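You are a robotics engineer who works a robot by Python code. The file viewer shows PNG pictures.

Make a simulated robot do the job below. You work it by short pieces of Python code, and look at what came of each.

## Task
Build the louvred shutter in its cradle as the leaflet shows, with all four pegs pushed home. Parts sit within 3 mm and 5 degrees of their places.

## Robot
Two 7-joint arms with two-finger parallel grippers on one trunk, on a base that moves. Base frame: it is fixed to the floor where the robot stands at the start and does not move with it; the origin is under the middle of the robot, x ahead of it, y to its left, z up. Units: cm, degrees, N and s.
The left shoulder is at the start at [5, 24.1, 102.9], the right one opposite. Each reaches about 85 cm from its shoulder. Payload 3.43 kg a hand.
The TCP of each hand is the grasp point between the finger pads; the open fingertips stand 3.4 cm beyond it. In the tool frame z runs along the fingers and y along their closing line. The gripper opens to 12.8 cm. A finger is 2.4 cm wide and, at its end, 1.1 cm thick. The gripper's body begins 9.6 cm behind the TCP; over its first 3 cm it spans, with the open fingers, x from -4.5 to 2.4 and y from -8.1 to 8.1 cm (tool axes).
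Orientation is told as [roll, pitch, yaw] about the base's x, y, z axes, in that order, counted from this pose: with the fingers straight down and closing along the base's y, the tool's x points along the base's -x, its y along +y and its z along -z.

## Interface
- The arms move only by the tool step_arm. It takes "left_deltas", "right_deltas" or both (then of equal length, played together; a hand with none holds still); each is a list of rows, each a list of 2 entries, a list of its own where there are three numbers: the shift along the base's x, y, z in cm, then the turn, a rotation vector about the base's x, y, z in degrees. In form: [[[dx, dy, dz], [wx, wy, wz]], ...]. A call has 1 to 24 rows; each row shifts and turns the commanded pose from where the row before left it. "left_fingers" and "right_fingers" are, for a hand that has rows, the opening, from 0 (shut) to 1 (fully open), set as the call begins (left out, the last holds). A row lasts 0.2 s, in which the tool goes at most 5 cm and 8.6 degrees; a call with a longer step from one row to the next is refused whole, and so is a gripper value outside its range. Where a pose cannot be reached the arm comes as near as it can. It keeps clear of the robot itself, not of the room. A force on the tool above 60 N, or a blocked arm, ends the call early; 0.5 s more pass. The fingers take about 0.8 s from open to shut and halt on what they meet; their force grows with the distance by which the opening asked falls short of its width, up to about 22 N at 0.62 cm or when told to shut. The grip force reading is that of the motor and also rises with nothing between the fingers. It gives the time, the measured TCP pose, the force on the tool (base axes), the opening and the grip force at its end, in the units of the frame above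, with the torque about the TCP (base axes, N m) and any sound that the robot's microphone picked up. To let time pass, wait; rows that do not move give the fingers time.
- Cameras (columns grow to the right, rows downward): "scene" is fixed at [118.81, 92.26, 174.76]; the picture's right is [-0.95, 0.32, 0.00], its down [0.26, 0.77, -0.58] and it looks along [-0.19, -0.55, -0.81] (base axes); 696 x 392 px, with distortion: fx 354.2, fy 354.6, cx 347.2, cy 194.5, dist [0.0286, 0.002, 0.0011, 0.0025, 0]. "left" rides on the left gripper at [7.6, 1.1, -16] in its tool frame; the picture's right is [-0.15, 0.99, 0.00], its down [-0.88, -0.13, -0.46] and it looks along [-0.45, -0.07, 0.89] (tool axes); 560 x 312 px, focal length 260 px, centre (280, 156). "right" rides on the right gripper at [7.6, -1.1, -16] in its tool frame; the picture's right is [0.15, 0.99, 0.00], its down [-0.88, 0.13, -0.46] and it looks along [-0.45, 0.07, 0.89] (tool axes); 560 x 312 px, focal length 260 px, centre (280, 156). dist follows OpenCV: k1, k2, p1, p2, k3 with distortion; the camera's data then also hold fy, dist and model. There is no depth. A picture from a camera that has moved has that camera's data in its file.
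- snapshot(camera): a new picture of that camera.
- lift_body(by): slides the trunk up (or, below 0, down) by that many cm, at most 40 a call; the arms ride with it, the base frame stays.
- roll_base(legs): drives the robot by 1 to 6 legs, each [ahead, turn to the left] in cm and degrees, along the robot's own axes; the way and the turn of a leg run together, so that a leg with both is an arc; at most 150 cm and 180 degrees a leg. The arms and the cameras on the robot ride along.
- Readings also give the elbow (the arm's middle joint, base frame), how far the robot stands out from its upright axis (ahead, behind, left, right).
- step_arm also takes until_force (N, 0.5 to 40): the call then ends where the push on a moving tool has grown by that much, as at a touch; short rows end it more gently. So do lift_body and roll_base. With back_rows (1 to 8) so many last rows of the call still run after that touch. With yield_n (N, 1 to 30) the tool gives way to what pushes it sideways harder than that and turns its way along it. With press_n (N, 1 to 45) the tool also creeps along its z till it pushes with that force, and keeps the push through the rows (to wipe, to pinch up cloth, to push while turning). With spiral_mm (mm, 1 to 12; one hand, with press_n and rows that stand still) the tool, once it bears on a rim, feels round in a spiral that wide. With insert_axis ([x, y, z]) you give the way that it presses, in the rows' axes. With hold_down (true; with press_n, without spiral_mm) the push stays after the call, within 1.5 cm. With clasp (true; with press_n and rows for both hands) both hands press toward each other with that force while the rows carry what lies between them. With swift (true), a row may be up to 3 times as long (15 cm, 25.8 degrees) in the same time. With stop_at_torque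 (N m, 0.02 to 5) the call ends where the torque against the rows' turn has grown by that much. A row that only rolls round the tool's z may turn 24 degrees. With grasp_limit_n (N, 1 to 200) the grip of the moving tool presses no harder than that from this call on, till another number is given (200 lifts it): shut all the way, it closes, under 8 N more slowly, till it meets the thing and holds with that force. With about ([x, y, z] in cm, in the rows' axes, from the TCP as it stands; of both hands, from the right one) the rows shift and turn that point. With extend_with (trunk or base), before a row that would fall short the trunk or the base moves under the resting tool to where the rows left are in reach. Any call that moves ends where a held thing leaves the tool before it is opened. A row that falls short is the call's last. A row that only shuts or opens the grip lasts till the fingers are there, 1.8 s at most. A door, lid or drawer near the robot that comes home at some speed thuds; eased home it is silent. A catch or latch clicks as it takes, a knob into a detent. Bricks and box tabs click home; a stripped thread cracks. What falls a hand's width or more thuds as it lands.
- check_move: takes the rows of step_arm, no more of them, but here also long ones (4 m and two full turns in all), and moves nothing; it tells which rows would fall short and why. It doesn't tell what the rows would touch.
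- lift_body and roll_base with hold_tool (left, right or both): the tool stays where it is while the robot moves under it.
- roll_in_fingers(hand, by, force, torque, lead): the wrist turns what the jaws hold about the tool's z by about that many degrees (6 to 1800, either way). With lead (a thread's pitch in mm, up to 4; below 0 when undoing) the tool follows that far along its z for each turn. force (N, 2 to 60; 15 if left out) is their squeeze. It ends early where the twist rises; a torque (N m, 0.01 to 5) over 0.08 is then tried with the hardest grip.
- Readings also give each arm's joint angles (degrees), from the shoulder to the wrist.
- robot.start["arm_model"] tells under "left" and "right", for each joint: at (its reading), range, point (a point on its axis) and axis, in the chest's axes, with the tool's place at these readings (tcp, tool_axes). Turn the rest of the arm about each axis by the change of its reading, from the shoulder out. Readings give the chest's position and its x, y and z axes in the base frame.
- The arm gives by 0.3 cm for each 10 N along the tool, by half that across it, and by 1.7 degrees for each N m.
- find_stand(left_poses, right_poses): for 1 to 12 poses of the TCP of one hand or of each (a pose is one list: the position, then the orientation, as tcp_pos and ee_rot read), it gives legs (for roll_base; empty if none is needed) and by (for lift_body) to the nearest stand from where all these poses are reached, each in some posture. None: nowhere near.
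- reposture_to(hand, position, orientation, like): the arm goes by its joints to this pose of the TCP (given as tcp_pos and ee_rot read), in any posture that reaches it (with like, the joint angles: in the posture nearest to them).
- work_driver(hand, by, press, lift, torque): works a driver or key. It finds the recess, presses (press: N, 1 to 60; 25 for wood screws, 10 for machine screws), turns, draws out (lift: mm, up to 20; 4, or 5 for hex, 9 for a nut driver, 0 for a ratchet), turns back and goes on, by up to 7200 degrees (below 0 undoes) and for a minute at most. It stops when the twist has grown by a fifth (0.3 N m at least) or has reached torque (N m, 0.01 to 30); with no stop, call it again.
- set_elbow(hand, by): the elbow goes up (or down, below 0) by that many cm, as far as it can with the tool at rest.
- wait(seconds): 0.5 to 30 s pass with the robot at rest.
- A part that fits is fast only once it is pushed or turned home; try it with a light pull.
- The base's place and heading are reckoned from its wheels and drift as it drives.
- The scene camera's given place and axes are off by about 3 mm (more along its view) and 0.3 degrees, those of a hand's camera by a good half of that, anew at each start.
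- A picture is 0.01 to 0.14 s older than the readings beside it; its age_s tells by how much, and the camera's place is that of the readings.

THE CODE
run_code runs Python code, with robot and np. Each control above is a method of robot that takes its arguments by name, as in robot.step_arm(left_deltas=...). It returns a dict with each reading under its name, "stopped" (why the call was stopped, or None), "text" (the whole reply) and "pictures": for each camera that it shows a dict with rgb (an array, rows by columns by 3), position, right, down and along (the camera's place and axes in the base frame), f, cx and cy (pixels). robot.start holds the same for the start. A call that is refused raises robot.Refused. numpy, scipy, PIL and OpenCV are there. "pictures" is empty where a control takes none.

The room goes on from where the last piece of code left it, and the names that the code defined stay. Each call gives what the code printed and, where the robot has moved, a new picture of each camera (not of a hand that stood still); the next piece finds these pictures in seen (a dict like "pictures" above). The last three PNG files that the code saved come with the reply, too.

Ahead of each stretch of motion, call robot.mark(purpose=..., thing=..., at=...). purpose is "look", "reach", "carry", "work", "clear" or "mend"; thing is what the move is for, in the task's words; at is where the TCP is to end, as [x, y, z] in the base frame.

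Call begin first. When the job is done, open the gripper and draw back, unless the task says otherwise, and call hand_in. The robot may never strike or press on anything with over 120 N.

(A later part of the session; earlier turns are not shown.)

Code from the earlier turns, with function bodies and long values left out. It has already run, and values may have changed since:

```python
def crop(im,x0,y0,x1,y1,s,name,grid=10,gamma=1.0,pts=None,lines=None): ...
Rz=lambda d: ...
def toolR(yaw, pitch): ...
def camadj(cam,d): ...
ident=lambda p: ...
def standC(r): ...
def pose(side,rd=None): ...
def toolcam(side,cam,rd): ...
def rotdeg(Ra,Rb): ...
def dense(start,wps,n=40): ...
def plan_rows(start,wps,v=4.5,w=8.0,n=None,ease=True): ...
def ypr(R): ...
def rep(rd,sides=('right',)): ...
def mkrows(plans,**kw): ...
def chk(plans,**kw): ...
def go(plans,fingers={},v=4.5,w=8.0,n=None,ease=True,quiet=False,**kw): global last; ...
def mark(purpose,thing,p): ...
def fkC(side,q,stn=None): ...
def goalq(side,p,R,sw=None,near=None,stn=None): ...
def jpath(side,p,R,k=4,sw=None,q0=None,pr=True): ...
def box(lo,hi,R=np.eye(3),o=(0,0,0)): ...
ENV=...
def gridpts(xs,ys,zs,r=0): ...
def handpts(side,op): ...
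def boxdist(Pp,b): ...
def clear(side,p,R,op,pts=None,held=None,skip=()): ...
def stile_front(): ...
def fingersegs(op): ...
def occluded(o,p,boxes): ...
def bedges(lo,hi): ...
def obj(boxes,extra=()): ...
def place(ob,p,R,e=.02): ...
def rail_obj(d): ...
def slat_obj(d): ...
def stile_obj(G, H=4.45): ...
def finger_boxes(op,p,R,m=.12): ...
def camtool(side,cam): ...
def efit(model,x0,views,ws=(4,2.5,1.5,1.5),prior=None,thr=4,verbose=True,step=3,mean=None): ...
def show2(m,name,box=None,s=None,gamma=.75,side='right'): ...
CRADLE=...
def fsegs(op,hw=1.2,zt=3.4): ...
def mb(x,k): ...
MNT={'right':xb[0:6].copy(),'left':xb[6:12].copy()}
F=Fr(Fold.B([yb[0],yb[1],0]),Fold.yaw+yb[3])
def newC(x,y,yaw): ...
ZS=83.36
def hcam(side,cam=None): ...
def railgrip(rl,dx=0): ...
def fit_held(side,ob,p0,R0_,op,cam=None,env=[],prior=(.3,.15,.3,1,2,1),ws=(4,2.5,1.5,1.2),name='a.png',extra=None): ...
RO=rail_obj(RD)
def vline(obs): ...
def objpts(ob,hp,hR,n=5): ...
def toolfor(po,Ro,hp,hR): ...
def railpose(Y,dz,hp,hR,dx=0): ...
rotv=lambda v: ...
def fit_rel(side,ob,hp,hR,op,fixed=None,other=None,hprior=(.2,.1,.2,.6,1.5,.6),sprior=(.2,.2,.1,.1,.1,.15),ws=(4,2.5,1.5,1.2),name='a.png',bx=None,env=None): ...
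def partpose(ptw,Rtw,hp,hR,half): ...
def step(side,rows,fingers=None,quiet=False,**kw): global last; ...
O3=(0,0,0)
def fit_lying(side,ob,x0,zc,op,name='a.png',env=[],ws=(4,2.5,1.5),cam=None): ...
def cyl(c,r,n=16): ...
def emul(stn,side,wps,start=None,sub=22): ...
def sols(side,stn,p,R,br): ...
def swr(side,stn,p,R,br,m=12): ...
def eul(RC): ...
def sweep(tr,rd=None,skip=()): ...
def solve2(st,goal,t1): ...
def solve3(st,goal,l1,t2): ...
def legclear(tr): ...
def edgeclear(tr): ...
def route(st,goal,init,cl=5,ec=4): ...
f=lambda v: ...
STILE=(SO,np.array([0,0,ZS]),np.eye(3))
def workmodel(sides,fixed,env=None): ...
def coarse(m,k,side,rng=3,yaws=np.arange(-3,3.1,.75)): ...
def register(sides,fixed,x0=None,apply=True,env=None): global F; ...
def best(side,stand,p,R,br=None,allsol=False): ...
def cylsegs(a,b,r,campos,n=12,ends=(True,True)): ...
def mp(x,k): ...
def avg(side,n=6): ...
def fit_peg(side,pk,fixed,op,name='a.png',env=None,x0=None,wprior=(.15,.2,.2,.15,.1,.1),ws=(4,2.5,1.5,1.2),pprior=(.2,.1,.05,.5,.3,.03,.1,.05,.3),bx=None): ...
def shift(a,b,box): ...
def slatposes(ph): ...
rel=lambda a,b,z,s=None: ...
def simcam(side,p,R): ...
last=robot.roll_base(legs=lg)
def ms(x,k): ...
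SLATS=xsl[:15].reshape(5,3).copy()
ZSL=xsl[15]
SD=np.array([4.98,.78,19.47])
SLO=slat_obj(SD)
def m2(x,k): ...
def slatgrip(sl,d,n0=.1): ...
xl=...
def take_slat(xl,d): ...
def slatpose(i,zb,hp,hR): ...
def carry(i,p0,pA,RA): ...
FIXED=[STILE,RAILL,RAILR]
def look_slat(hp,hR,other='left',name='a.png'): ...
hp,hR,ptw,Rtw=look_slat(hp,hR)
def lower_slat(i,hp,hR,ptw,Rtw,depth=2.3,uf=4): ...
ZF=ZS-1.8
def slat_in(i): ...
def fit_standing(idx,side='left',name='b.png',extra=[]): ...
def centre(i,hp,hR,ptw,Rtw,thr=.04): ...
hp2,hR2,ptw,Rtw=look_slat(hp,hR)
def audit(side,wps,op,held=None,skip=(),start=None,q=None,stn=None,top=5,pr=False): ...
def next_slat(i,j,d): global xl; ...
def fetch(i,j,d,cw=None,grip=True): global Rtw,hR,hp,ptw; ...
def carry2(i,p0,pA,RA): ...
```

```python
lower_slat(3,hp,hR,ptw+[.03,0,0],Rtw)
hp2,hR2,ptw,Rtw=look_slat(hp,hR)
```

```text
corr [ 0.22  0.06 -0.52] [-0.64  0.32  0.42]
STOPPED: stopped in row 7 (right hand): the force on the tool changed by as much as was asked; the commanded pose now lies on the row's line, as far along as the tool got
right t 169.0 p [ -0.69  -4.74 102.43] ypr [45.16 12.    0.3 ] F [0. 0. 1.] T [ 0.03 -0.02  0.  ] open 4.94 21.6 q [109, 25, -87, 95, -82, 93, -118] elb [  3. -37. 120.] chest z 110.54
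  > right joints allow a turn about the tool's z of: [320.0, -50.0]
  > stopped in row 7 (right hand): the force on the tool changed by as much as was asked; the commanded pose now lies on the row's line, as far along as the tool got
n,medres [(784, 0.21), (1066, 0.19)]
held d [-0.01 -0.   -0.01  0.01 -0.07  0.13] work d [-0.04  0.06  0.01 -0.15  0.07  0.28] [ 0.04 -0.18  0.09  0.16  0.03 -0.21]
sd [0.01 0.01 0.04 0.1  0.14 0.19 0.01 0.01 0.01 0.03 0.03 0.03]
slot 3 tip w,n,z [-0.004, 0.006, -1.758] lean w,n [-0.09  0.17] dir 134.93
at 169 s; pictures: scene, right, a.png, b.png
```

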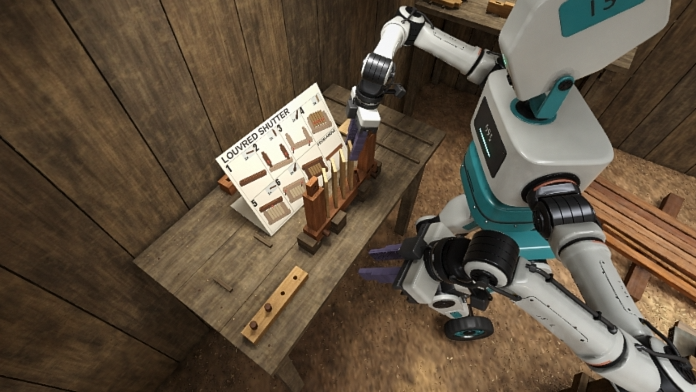

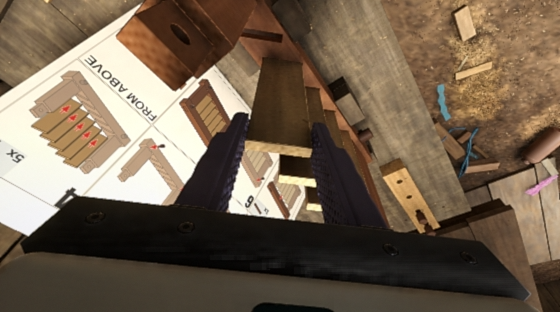

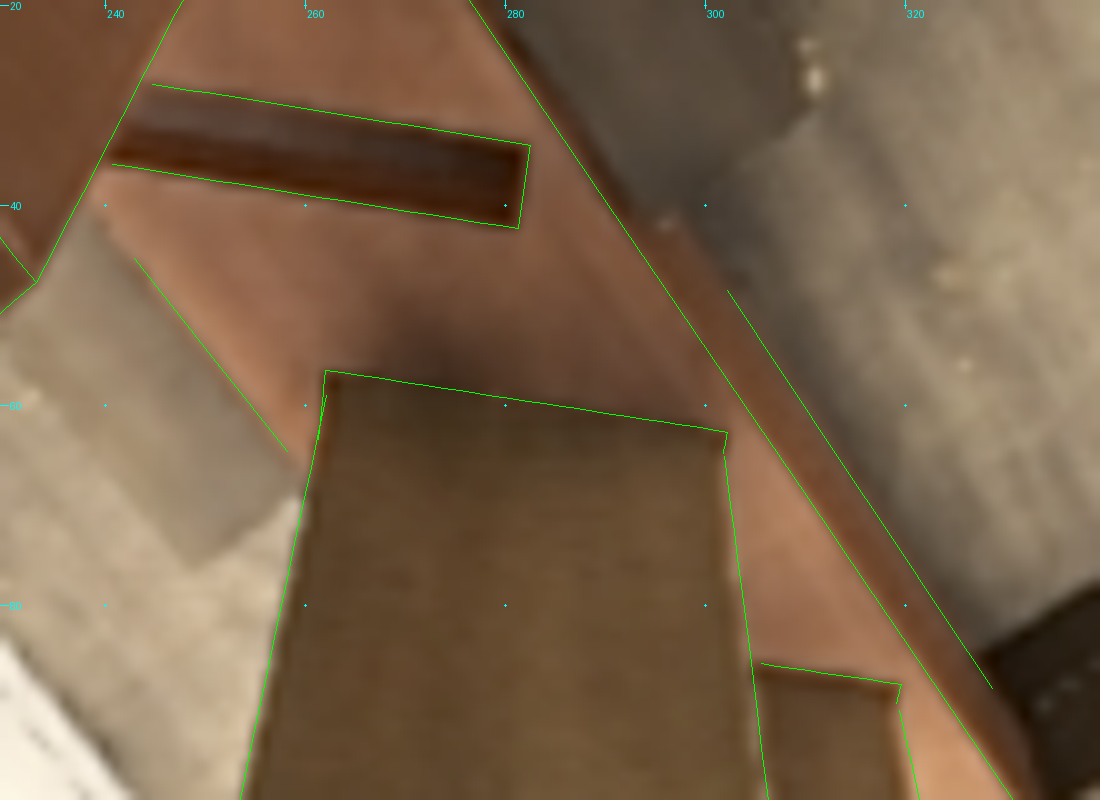

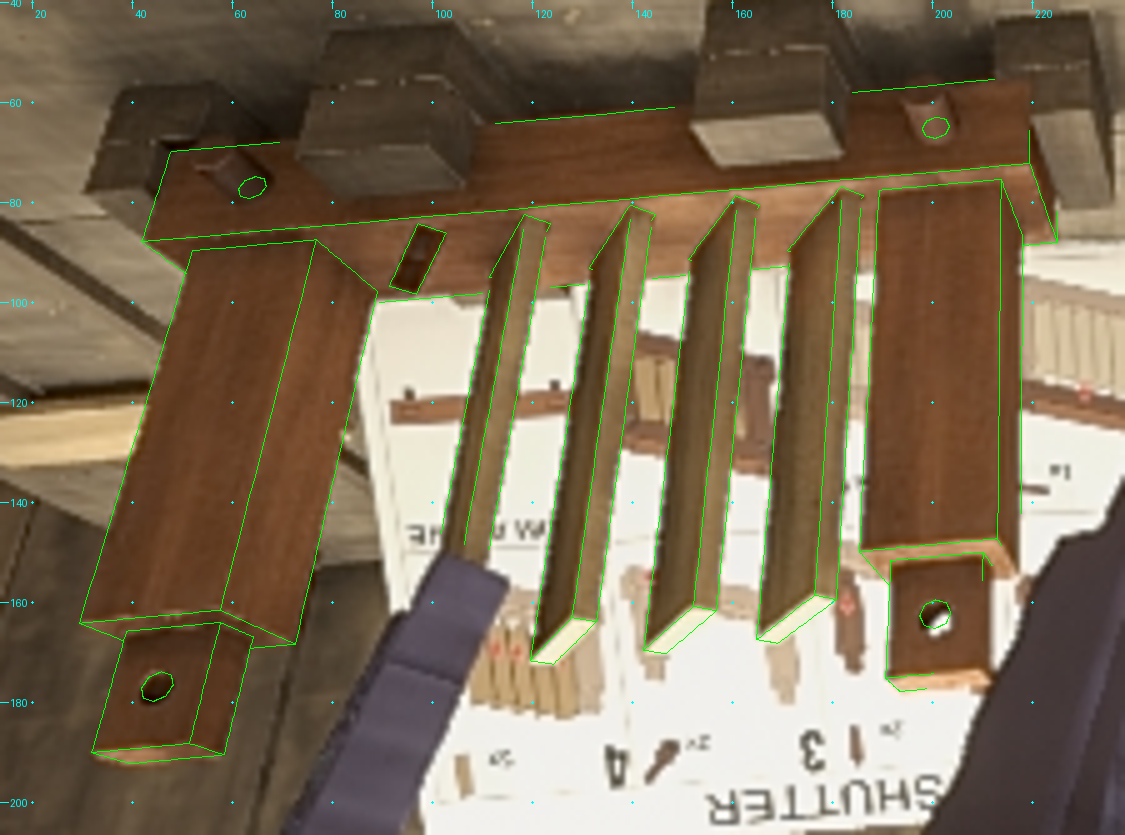

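```python
PS=9.5
if next_slat(3,4,1.35): fit_standing([0,1,2,3],name=None)
```

```text
steps 47 margins [36, 35, 33, 30, 27, 23, 23, 24, 23, 20, 22, 24, 20, 21, 32, 32, 35, 34, 29, 29, 28, 24, 20, 15, 14] q end [  34.   70.  -89.   27.   22.  102. -131.]
[(('tip', 'st3'), (0.4, 0)), (('tip', 'slat4'), (1.1, 45)), (('tip', 'st2'), (1.5, 1)), (('tip', 'table'), (1.6, 47)), (('fing', 'st3'), (2.0, 0)), (('fing', 'table'), (2.3, 47))]
every row is in reach
right t 175.3 p [ 18.83 -51.08  79.32] ypr [-88.84 -80.8    1.  ] F [ 0.54  0.21 -0.3 ] T [ 0.02 -0.03 -0.03] open 5.75 0.0 q [39, 68, -104, 24, 33, 105, -133] elb [ -3. -62. 100.] chest z 110.79
  > right joints allow a turn about the tool's z of: [310.0, -40.0]
n,medres [(137, 0.19)]
lying [ 18.81 -36.93  -0.1   77.64]
n,medres [(1115, 0.18)]
work [-0.05  0.03  0.22  0.06  0.03 -0.07]
slat 0 foot w,-n [-0.    0.01] tilt 0.09 dz -0.01 top off (-n) -0.02
slat 1 foot w,-n [-0.    0.01] tilt 0.09 dz 0.01 top off (-n) -0.02
slat 2 foot w,-n [-0.    0.01] tilt 0.05 dz 0.07 top off (-n) -0.01
slat 3 foot w,-n [-0.   -0.01] tilt -1.81 dz 0.06 top off (-n) 0.61
at 175 s; pictures: scene, right, c.png
```

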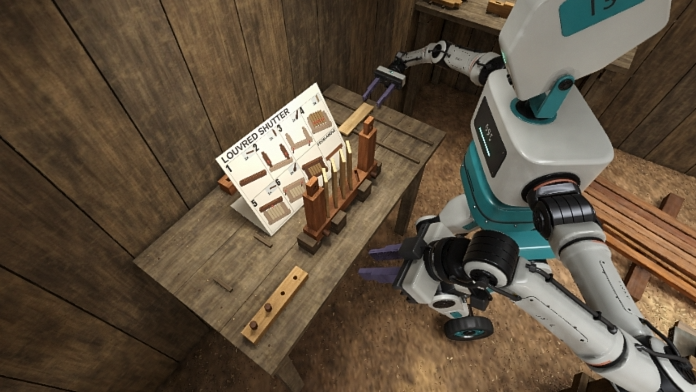

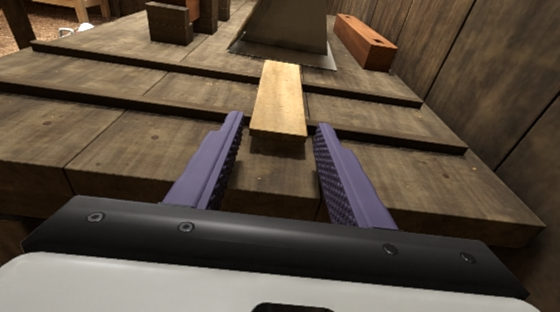

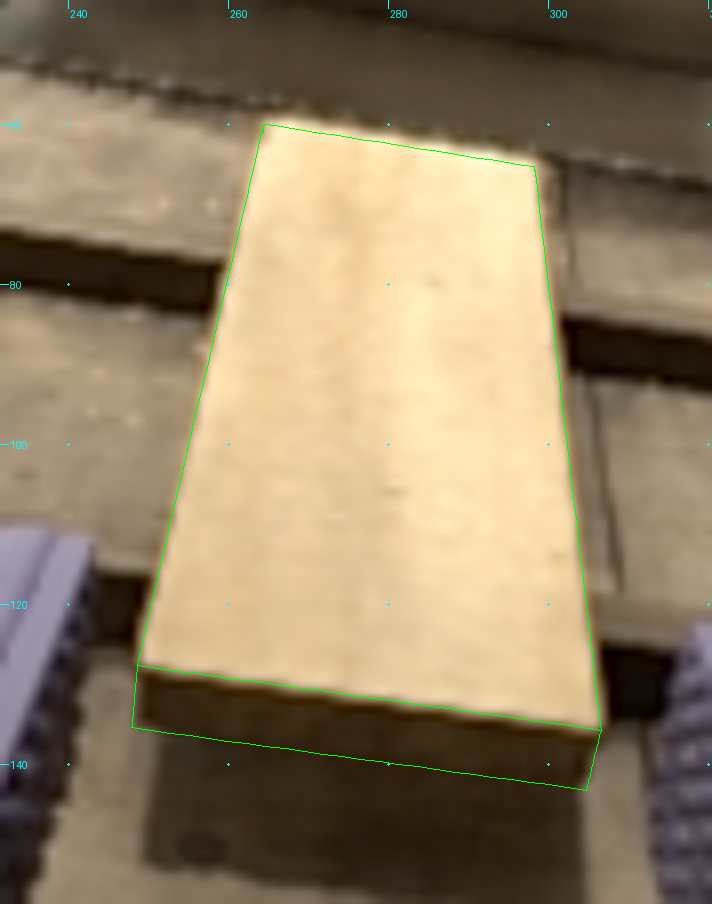

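```python
R30=seen['right'];R30c=hcam('right')
L30=avg('left',8)
crop(L30['rgb'],70,65,200,190,8,'a.png',gamma=.7)
crop(R30['rgb'],220,0,420,90,7,'b.png',gamma=.6)
x=fit_standing([0,1,2,3],name='c.png')
```

```text
n,medres [(1114, 0.18)]
work [-0.05  0.03  0.22  0.06  0.03 -0.07]
slat 0 foot w,-n [-0.    0.01] tilt 0.09 dz -0.01 top off (-n) -0.02
slat 1 foot w,-n [-0.    0.01] tilt 0.08 dz 0.01 top off (-n) -0.02
slat 2 foot w,-n [-0.    0.01] tilt 0.05 dz 0.07 top off (-n) -0.01
slat 3 foot w,-n [-0.   -0.01] tilt -1.81 dz 0.06 top off (-n) 0.61
at 175 s; pictures: a.png, b.png, c.png
```

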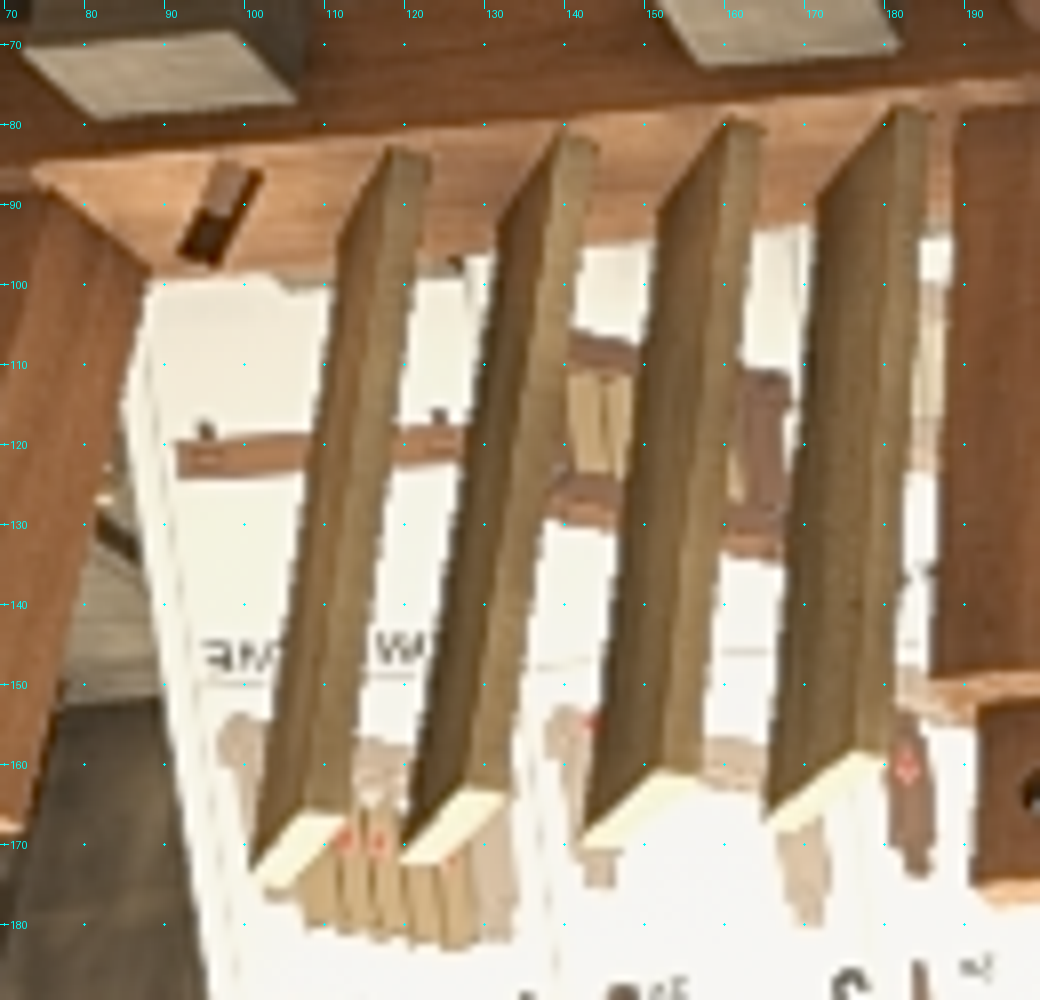

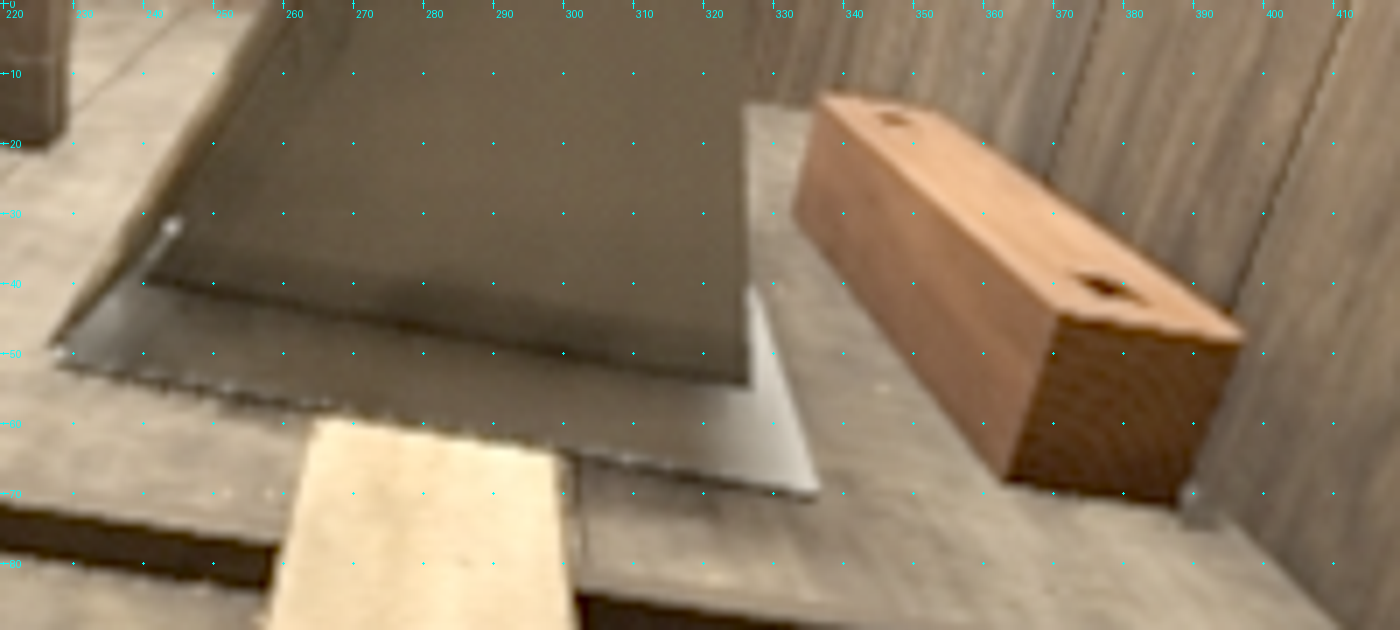

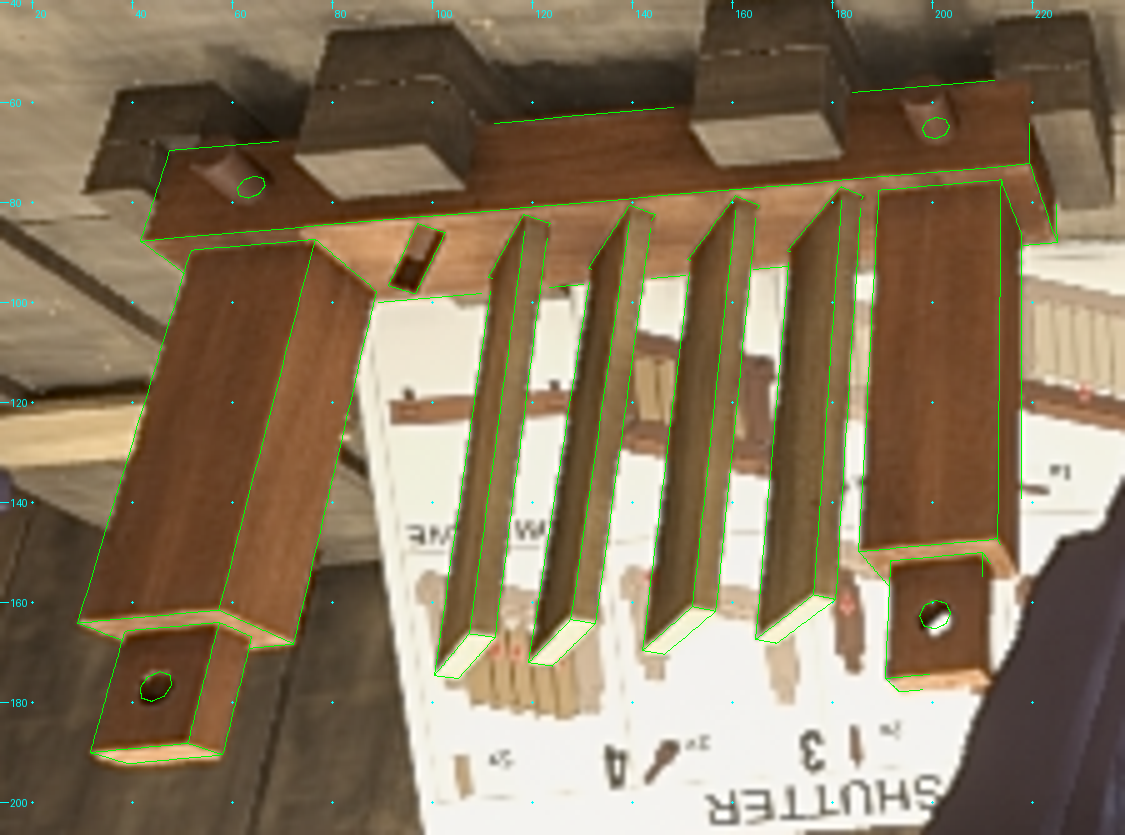

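```python
WV=np.array([1,-1,0])/2**.5;NV=np.array([-1,-1,0])/2**.5
def slatgrip(sl,d,n0=0.):
    R=toolR(-90+sl[2],PS-90);tip=np.array([sl[0],sl[1],ZSL+n0])+Rz(sl[2])@[0,-SD[2]/2+d,0];return tip-3.4*R[:,2],R
FIXED[-1]=(SLO,np.array([0,-4.2,ZF])+Rz(-45)@rotv([-1.81,0,0])@[0,0,SD[2]/2],Rz(-45)@rotv([-1.81,0,0]))
def carry3(i,p0,pA,RA):
    return [(p0+[-1,-.5,5],toolR(-88,-75)),((13,-45,96),toolR(-62,-40)),((10,-30,105),toolR(-5,-4)),(pA+9*WV-1.5*NV+[0,0,2.2],toolR(42,9)),(pA+2.2*WV-.9*NV+[0,0,1.5],RA),(pA-.1*NV,RA)]
fetch(4,4,1.35,carry3)
```

```text
to grip [ 0.    2.44 -1.11] [-0.28  0.18 -0.04]
right t 177.1 p [ 18.85 -48.48  78.1 ] ypr [-91.24 -80.4   -1.3 ] F [ 0.34  0.11 -0.5 ] T [0.01 0.02 0.  ] open 4.9 22.3 q [41, 70, -104, 32, 30, 99, -135] elb [ -2. -62. 101.] chest z 110.79
  > right joints allow a turn about the tool's z of: [310.0, -40.0]
n,medres [(136, 0.11)]
d [ 0.09  0.04  0.23 -0.1   0.48  0.06] sd [0.02 0.01 0.06 0.1  0.09 0.27]
top end in tool [-0.26  0.    2.14] angle [9.92 0.24]
steps 48 margins [18, 24, 29, 32, 34, 35, 34, 30, 29, 23, 22, 21, 14, 13, 18, 16, 16, 20, 23, 24, 25, 26, 29, 33, 35] q end [ 117.   29.  -91.   97.  -73.   94. -121.]
[(('held', 'railR'), (0.6, 47)), (('tip', 'tenR'), (0.7, 48)), (('held', 'stile'), (1.0, 48)), (('held', 'st3'), (1.5, 46)), (('held', 'tenR'), (1.8, 48)), (('tip', 'st3'), (2.2, 48)), (('fing', 'tenR'), (2.3, 48)), (('held', 'blkR'), (2.4, 48))]
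every row is in reach
right t 182.1 p [ -0.78  -8.84 106.03] ypr [44.86 10.2  -0.1 ] F [ 0.18  0.24 -0.5 ] T [ 0.01 -0.02 -0.03] open 4.9 21.8 q [115, 30, -88, 98, -75, 96, -120] elb [  3. -40. 123.] chest z 110.7
  > right joints allow a turn about the tool's z of: [320.0, -50.0]
n,medres [(721, 0.21), (1212, 0.18)]
held d [ 0.01 -0.02  0.    0.42 -0.38  0.26] work d [ 0.01  0.15  0.   -0.    0.13  0.24] [ 0.07 -0.09  0.09  0.18  0.07 -0.08]
sd [0.01 0.01 0.04 0.1  0.1  0.19 0.01 0.01 0.02 0.03 0.03 0.03]
slot 4 tip w,n,z [0.023, -0.039, 1.033] lean w,n [-0.37  0.85] dir 134.43
at 182 s; pictures: scene, right, a.png, b.png
```

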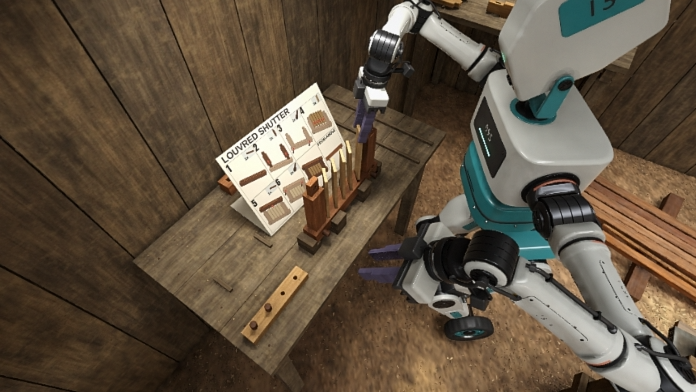

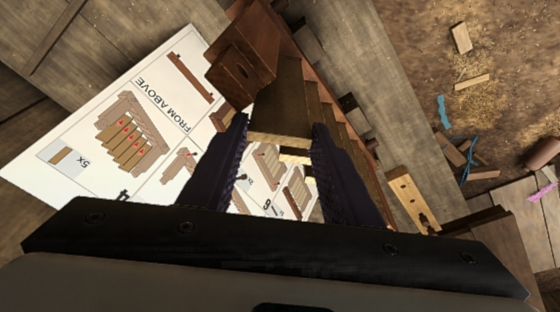

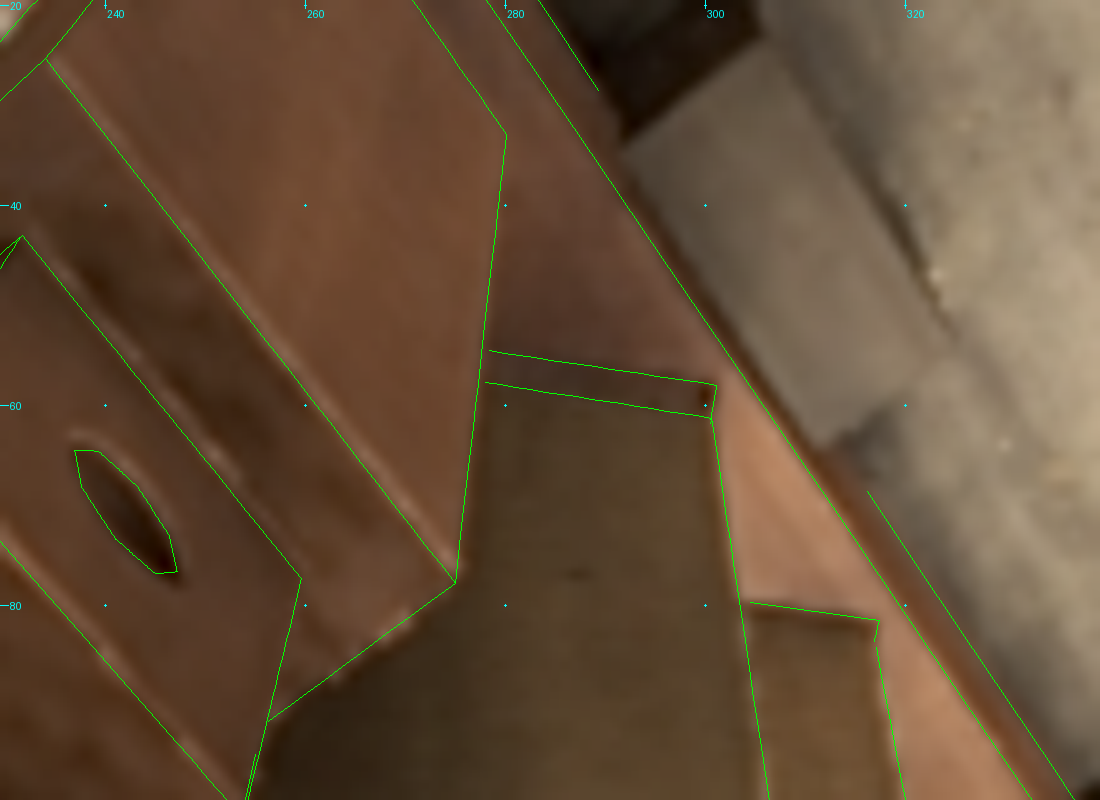

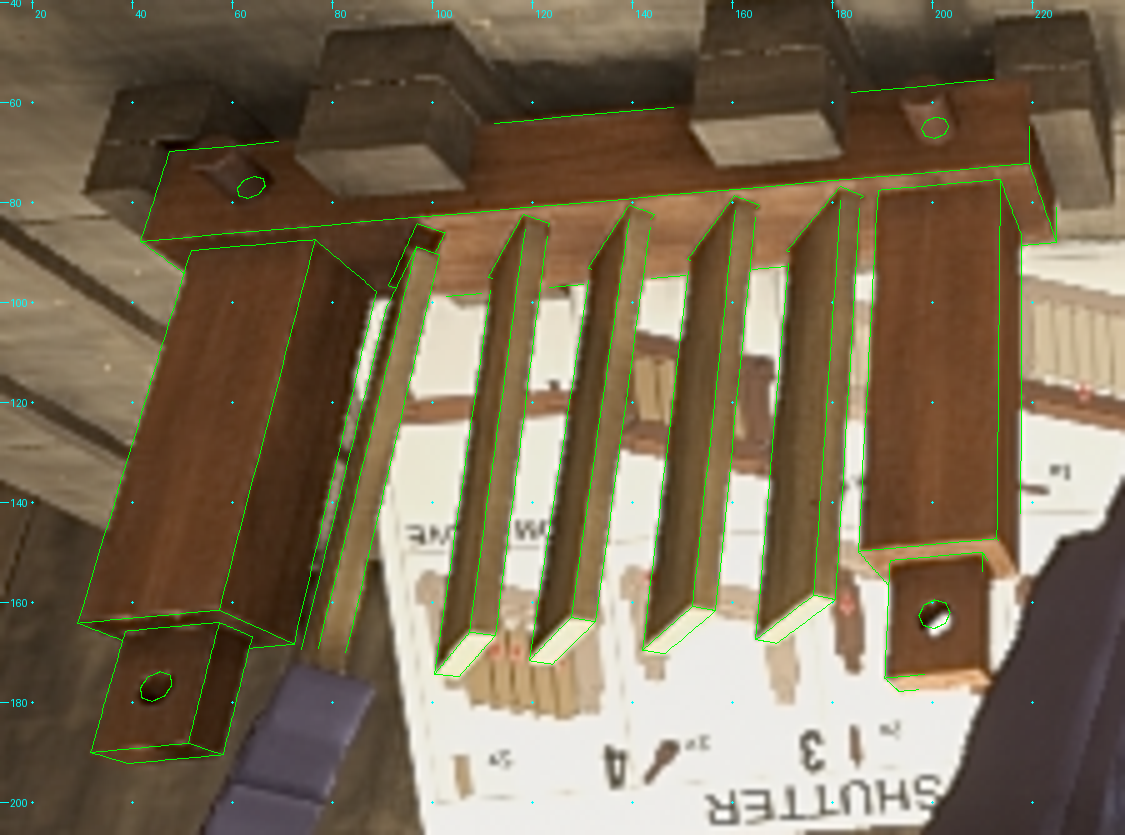

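```python
lower_slat(4,hp,hR,ptw+[.02,0,0],Rtw)
hp2,hR2,ptw,Rtw=look_slat(hp,hR)
```

```text
corr [ 0.26  0.11 -0.67] [-0.34  0.86  0.57]
STOPPED: stopped in row 7 (right hand): the force on the tool changed by as much as was asked; the commanded pose now lies on the row's line, as far along as the tool got
right t 184.3 p [ -0.22  -8.66 103.18] ypr [45.26  9.4  -0.  ] F [0.18 0.24 0.2 ] T [0.   0.   0.02] open 4.9 22.2 q [112, 30, -89, 99, -77, 94, -120] elb [  4. -41. 121.] chest z 110.7
  > right joints allow a turn about the tool's z of: [320.0, -50.0]
  > stopped in row 7 (right hand): the force on the tool changed by as much as was asked; the commanded pose now lies on the row's line, as far along as the tool got
n,medres [(740, 0.22), (1181, 0.21)]
held d [ 0.02 -0.02  0.01 -0.02  0.19  0.06] work d [-0.08  0.1  -0.06 -0.1   0.2   0.17] [ 0.09 -0.15  0.14  0.24 -0.02 -0.13]
sd [0.01 0.01 0.04 0.12 0.13 0.19 0.01 0.01 0.02 0.03 0.03 0.03]
slot 4 tip w,n,z [0.073, -0.019, -1.805] lean w,n [-0.02 -0.15] dir 134.86
at 184 s; pictures: scene, right, a.png, b.png
```

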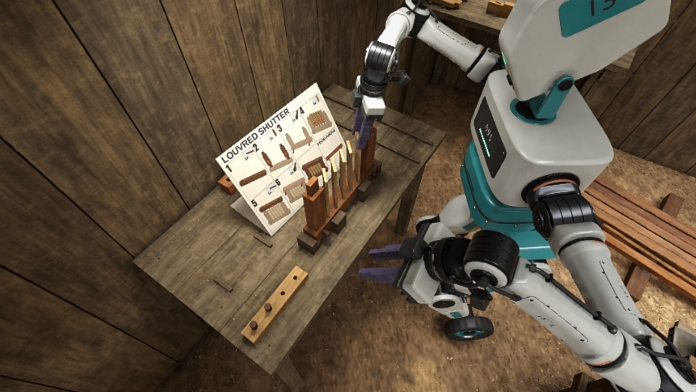

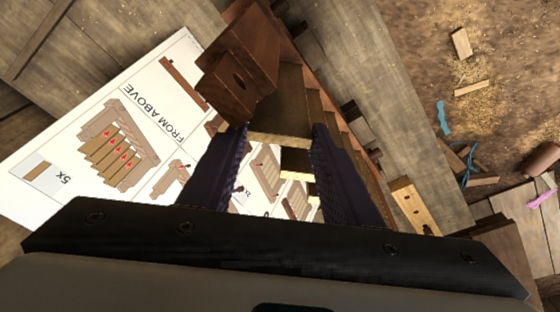

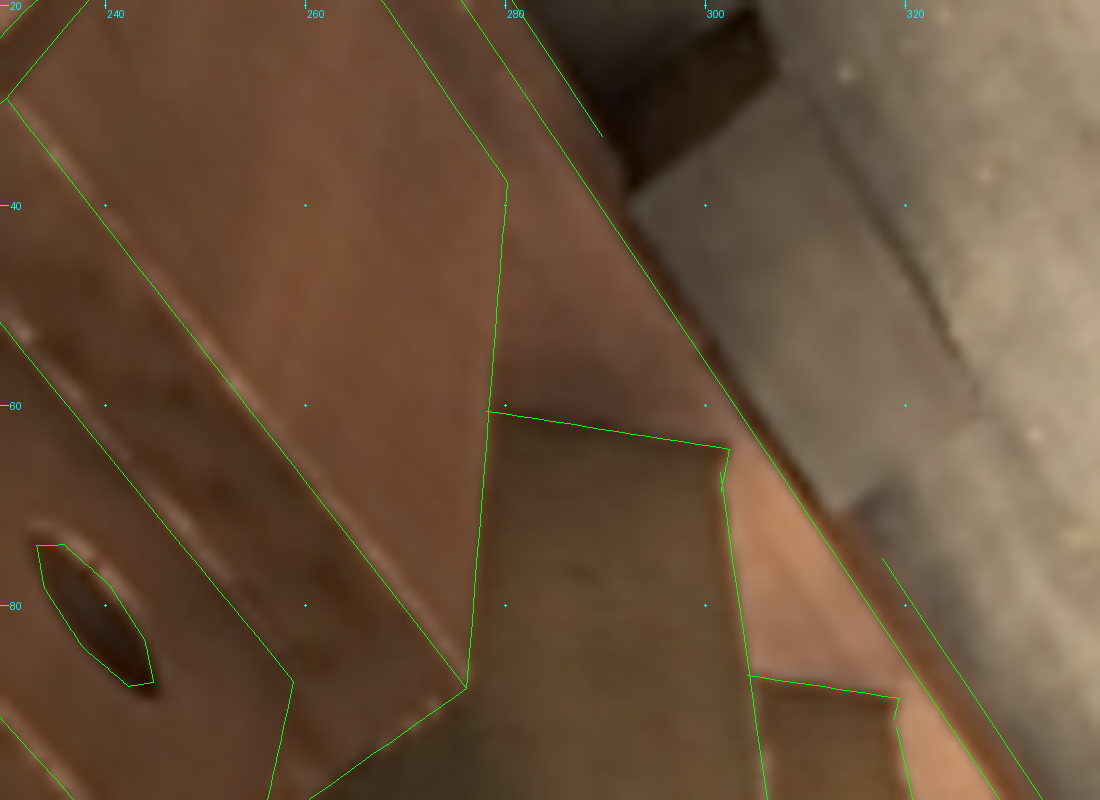

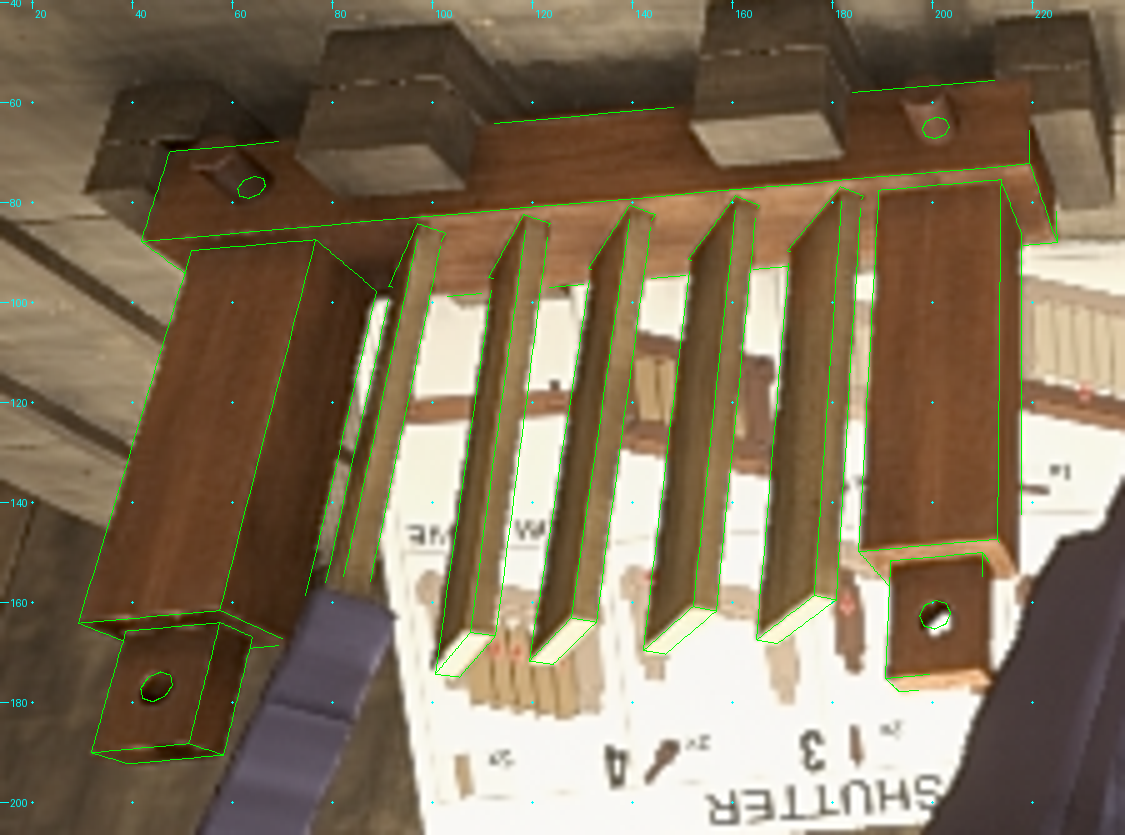

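```python
centre(4,hp2,hR2,ptw,Rtw)
hp,hR=hp2,hR2
FIXED.append(slat_in(4));ENV['st4']=box((-2.49,-.39,0),(2.49,.39,19.5),Rz(-45),(0,-8.4,ZF))
mark('clear','last slat',pose('right')[0]+[0,0,3]);step('right',[(O3,O3)],fingers=.46,quiet=True)
Ml=Rz(-45)@rotv([-1.81,0,0])@Rz(45);foot=np.array([0,-4.2,ZF])
pP,RP=slatpose(3,ZF-.25,hp,hR);pLn=foot+Ml@(pP-foot);RLn=Ml@RP
cur=ptw+np.array([-.048,.028,0]);d=pLn-cur;w=rotdeg(Rtw,RLn);print(d,w)
mark('mend','fourth slat',pLn)
step('right',[((0,0,1.2),O3),((0,0,1.6),O3),((d[0]*.3,d[1]*.3,.3),w*.3),((d[0]*.55,d[1]*.55,0),w*.55),((d[0]*.15,d[1]*.15,-.3),w*.15),((0,0,-1),O3),((0,0,-1.8+d[2]),O3)])
x=fit_standing([0,1,2,3,4],name='b.png');avg('right',3);crop(seen['right']['rgb'],200,60,360,200,7,'a.png',gamma=.6)
```

```text
nudged [-0.05  0.03 -0.  ]
[ 0.43  4.64 -0.24] [-1.15  1.19  0.14]
right t 187.3 p [ -0.01  -4.24 102.92] ypr [45.56  7.5   0.5 ] F [ 0.11 -0.34  0.5 ] T [-0.    0.01  0.02] open 5.92 0.1 q [110, 22, -89, 87, -78, 95, -124] elb [  3. -35. 121.] chest z 110.7
  > right joints allow a turn about the tool's z of: [320.0, -50.0]
n,medres [(1194, 0.18)]
work [-0.03  0.02  0.2   0.08  0.04 -0.02]
slat 0 foot w,-n [-0.01  0.01] tilt 0.11 dz -0.01 top off (-n) -0.03
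slat 1 foot w,-n [-0.    0.01] tilt 0.12 dz 0.03 top off (-n) -0.03
slat 2 foot w,-n [-0.  0.] tilt 0.06 dz 0.09 top off (-n) -0.02
slat 3 foot w,-n [ 0.   -0.02] tilt 0.12 dz 0.01 top off (-n) -0.06
slat 4 foot w,-n [-0.   -0.01] tilt 0.13 dz 0.05 top off (-n) -0.05
at 187 s; pictures: scene, right, b.png, a.png
```

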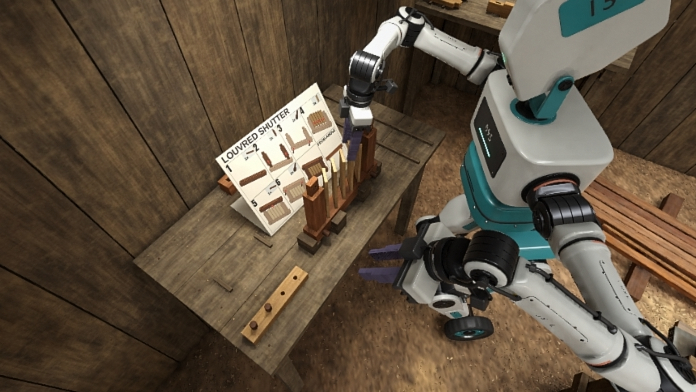

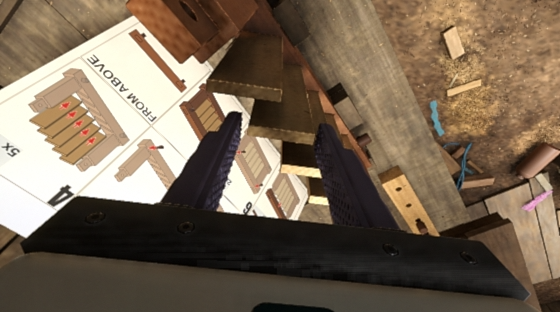

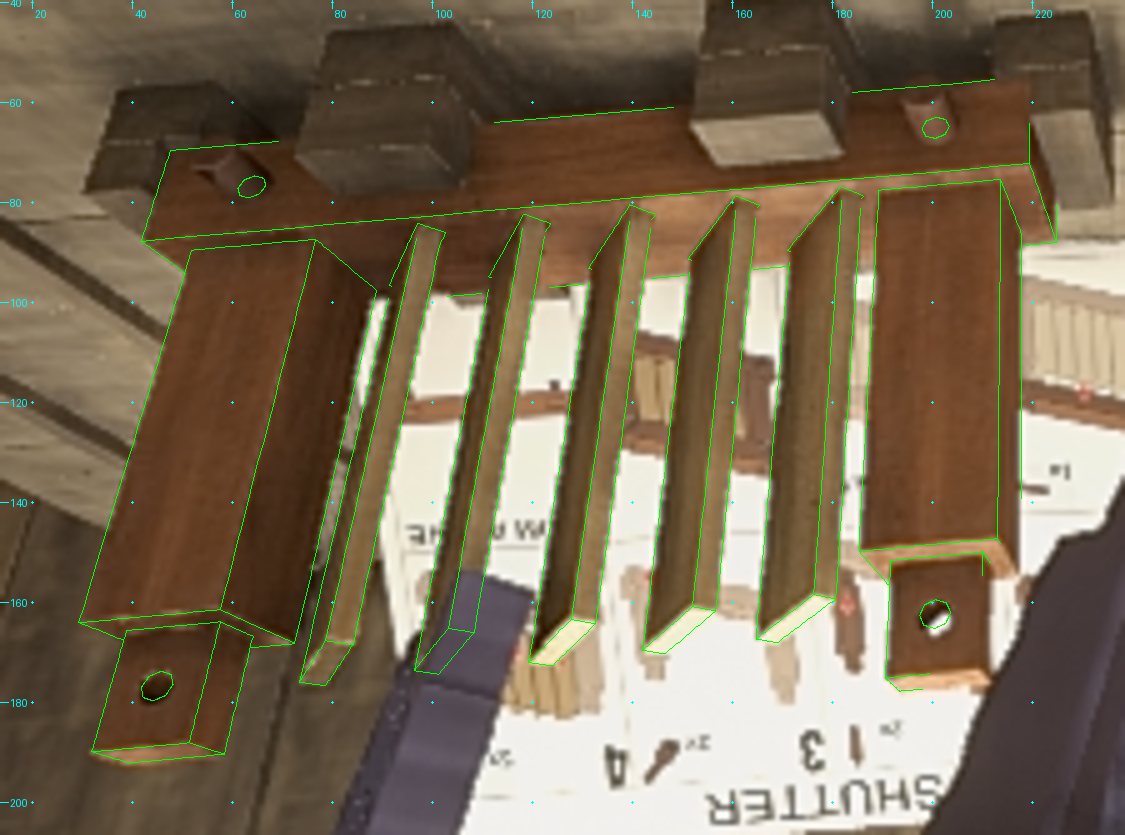

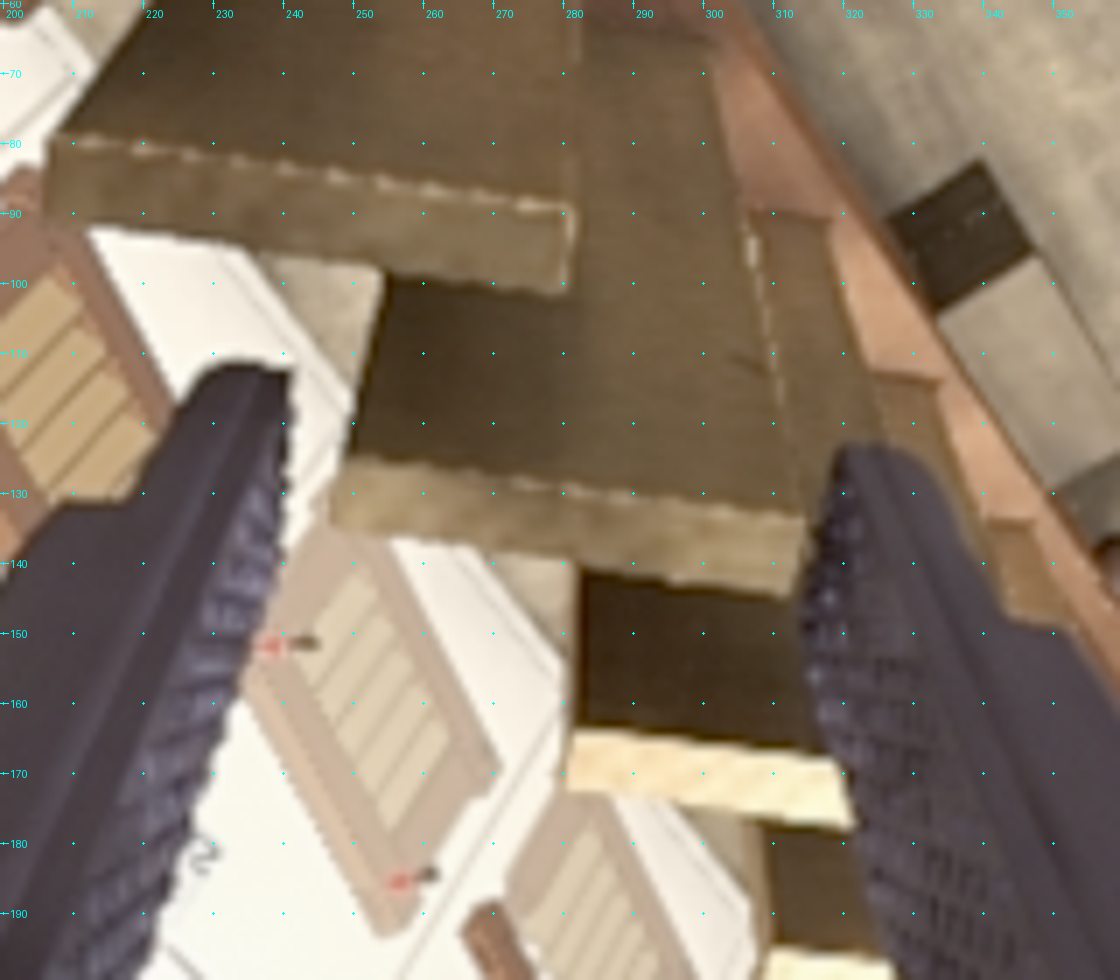

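```python
def fit_tops(sides,name=('a.png','b.png'),bxs=(None,None)):
    cams=[F.cam(avg(s,4)) for s in sides];tp=[camtool(s,c) for s,c in zip(sides,cams)];piv=np.array([0,0,ZS]);ns=len(sides)
    def m(x,k):
        S=[];B=[];v=x[6*k:6*k+6];y=x[6*ns:];Rw=rotv([v[4],v[5],v[3]]);items=[STILE]
        for j,Y in enumerate((13.7,-13.7)):
            q=y[15+3*j:18+3*j];items.append((RO,np.array([q[0],Y+q[1],ZS+8]),Rz(90+q[2])))
        for i in range(5):
            q=y[3*i:3*i+3];M=Rz(-45)@rotv([q[2],0,0]);b=np.array([0,8.4-4.2*i,ZF])+Rz(-45)@[q[0],q[1],0];items.append((SLO,b+M@[0,0,SD[2]/2],M))
        for o,p,R in items:
            a,b=place(o,piv+Rw@(p-piv)+v[:3],Rw@R);S.append(a);B+=b
        for s,t in zip(sides,tp): B+=finger_boxes(last[s+'_opening'],*t)
        return camadj(cams[k],MNT[sides[k]]),np.concatenate(S),B+CRADLE
    x=efit(m,np.r_[[0,0,.1,0,0,0]*ns,np.zeros(21)],[dict(side=s) for s in sides],prior=[.3,.3,.2,.2,.15,.15]*ns+[.06,.05,1.5]*5+[.06,.06,.5]*2,ws=(4,2,1.5,1.2),step=2)
    print(x[:6*ns].reshape(ns,6));y=x[6*ns:]
    for i in range(5):
        q=y[3*i:3*i+3];print('slat',i,'top w %.3f  -n %.3f  tilt %.2f'%(q[0],q[1]-np.radians(q[2])*19.5,q[2]))
    print('rails',y[15:].round(3).tolist())
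    for k,s in enumerate(sides): show2(m(x,k),name[k],side=s,box=bxs[k])
    return x
x=fit_tops(['right','left'],bxs=([130,0,380,230],None))
```

```text
n,medres [(700, 0.23), (1179, 0.17)]
[[-0.03  0.09  0.16  0.04  0.03  0.02]
 [-0.03  0.    0.2   0.1   0.05 -0.07]]
slat 0 top w 0.000  -n 0.001  tilt 0.07
slat 1 top w 0.044  -n 0.013  tilt 0.09
slat 2 top w 0.073  -n 0.020  tilt 0.05
slat 3 top w 0.065  -n -0.025  tilt 0.07
slat 4 top w -0.036  -n -0.010  tilt -0.03
rails [0.057, -0.005, -0.654, 0.007, 0.017, 0.442]
at 187 s; pictures: a.png, b.png
```

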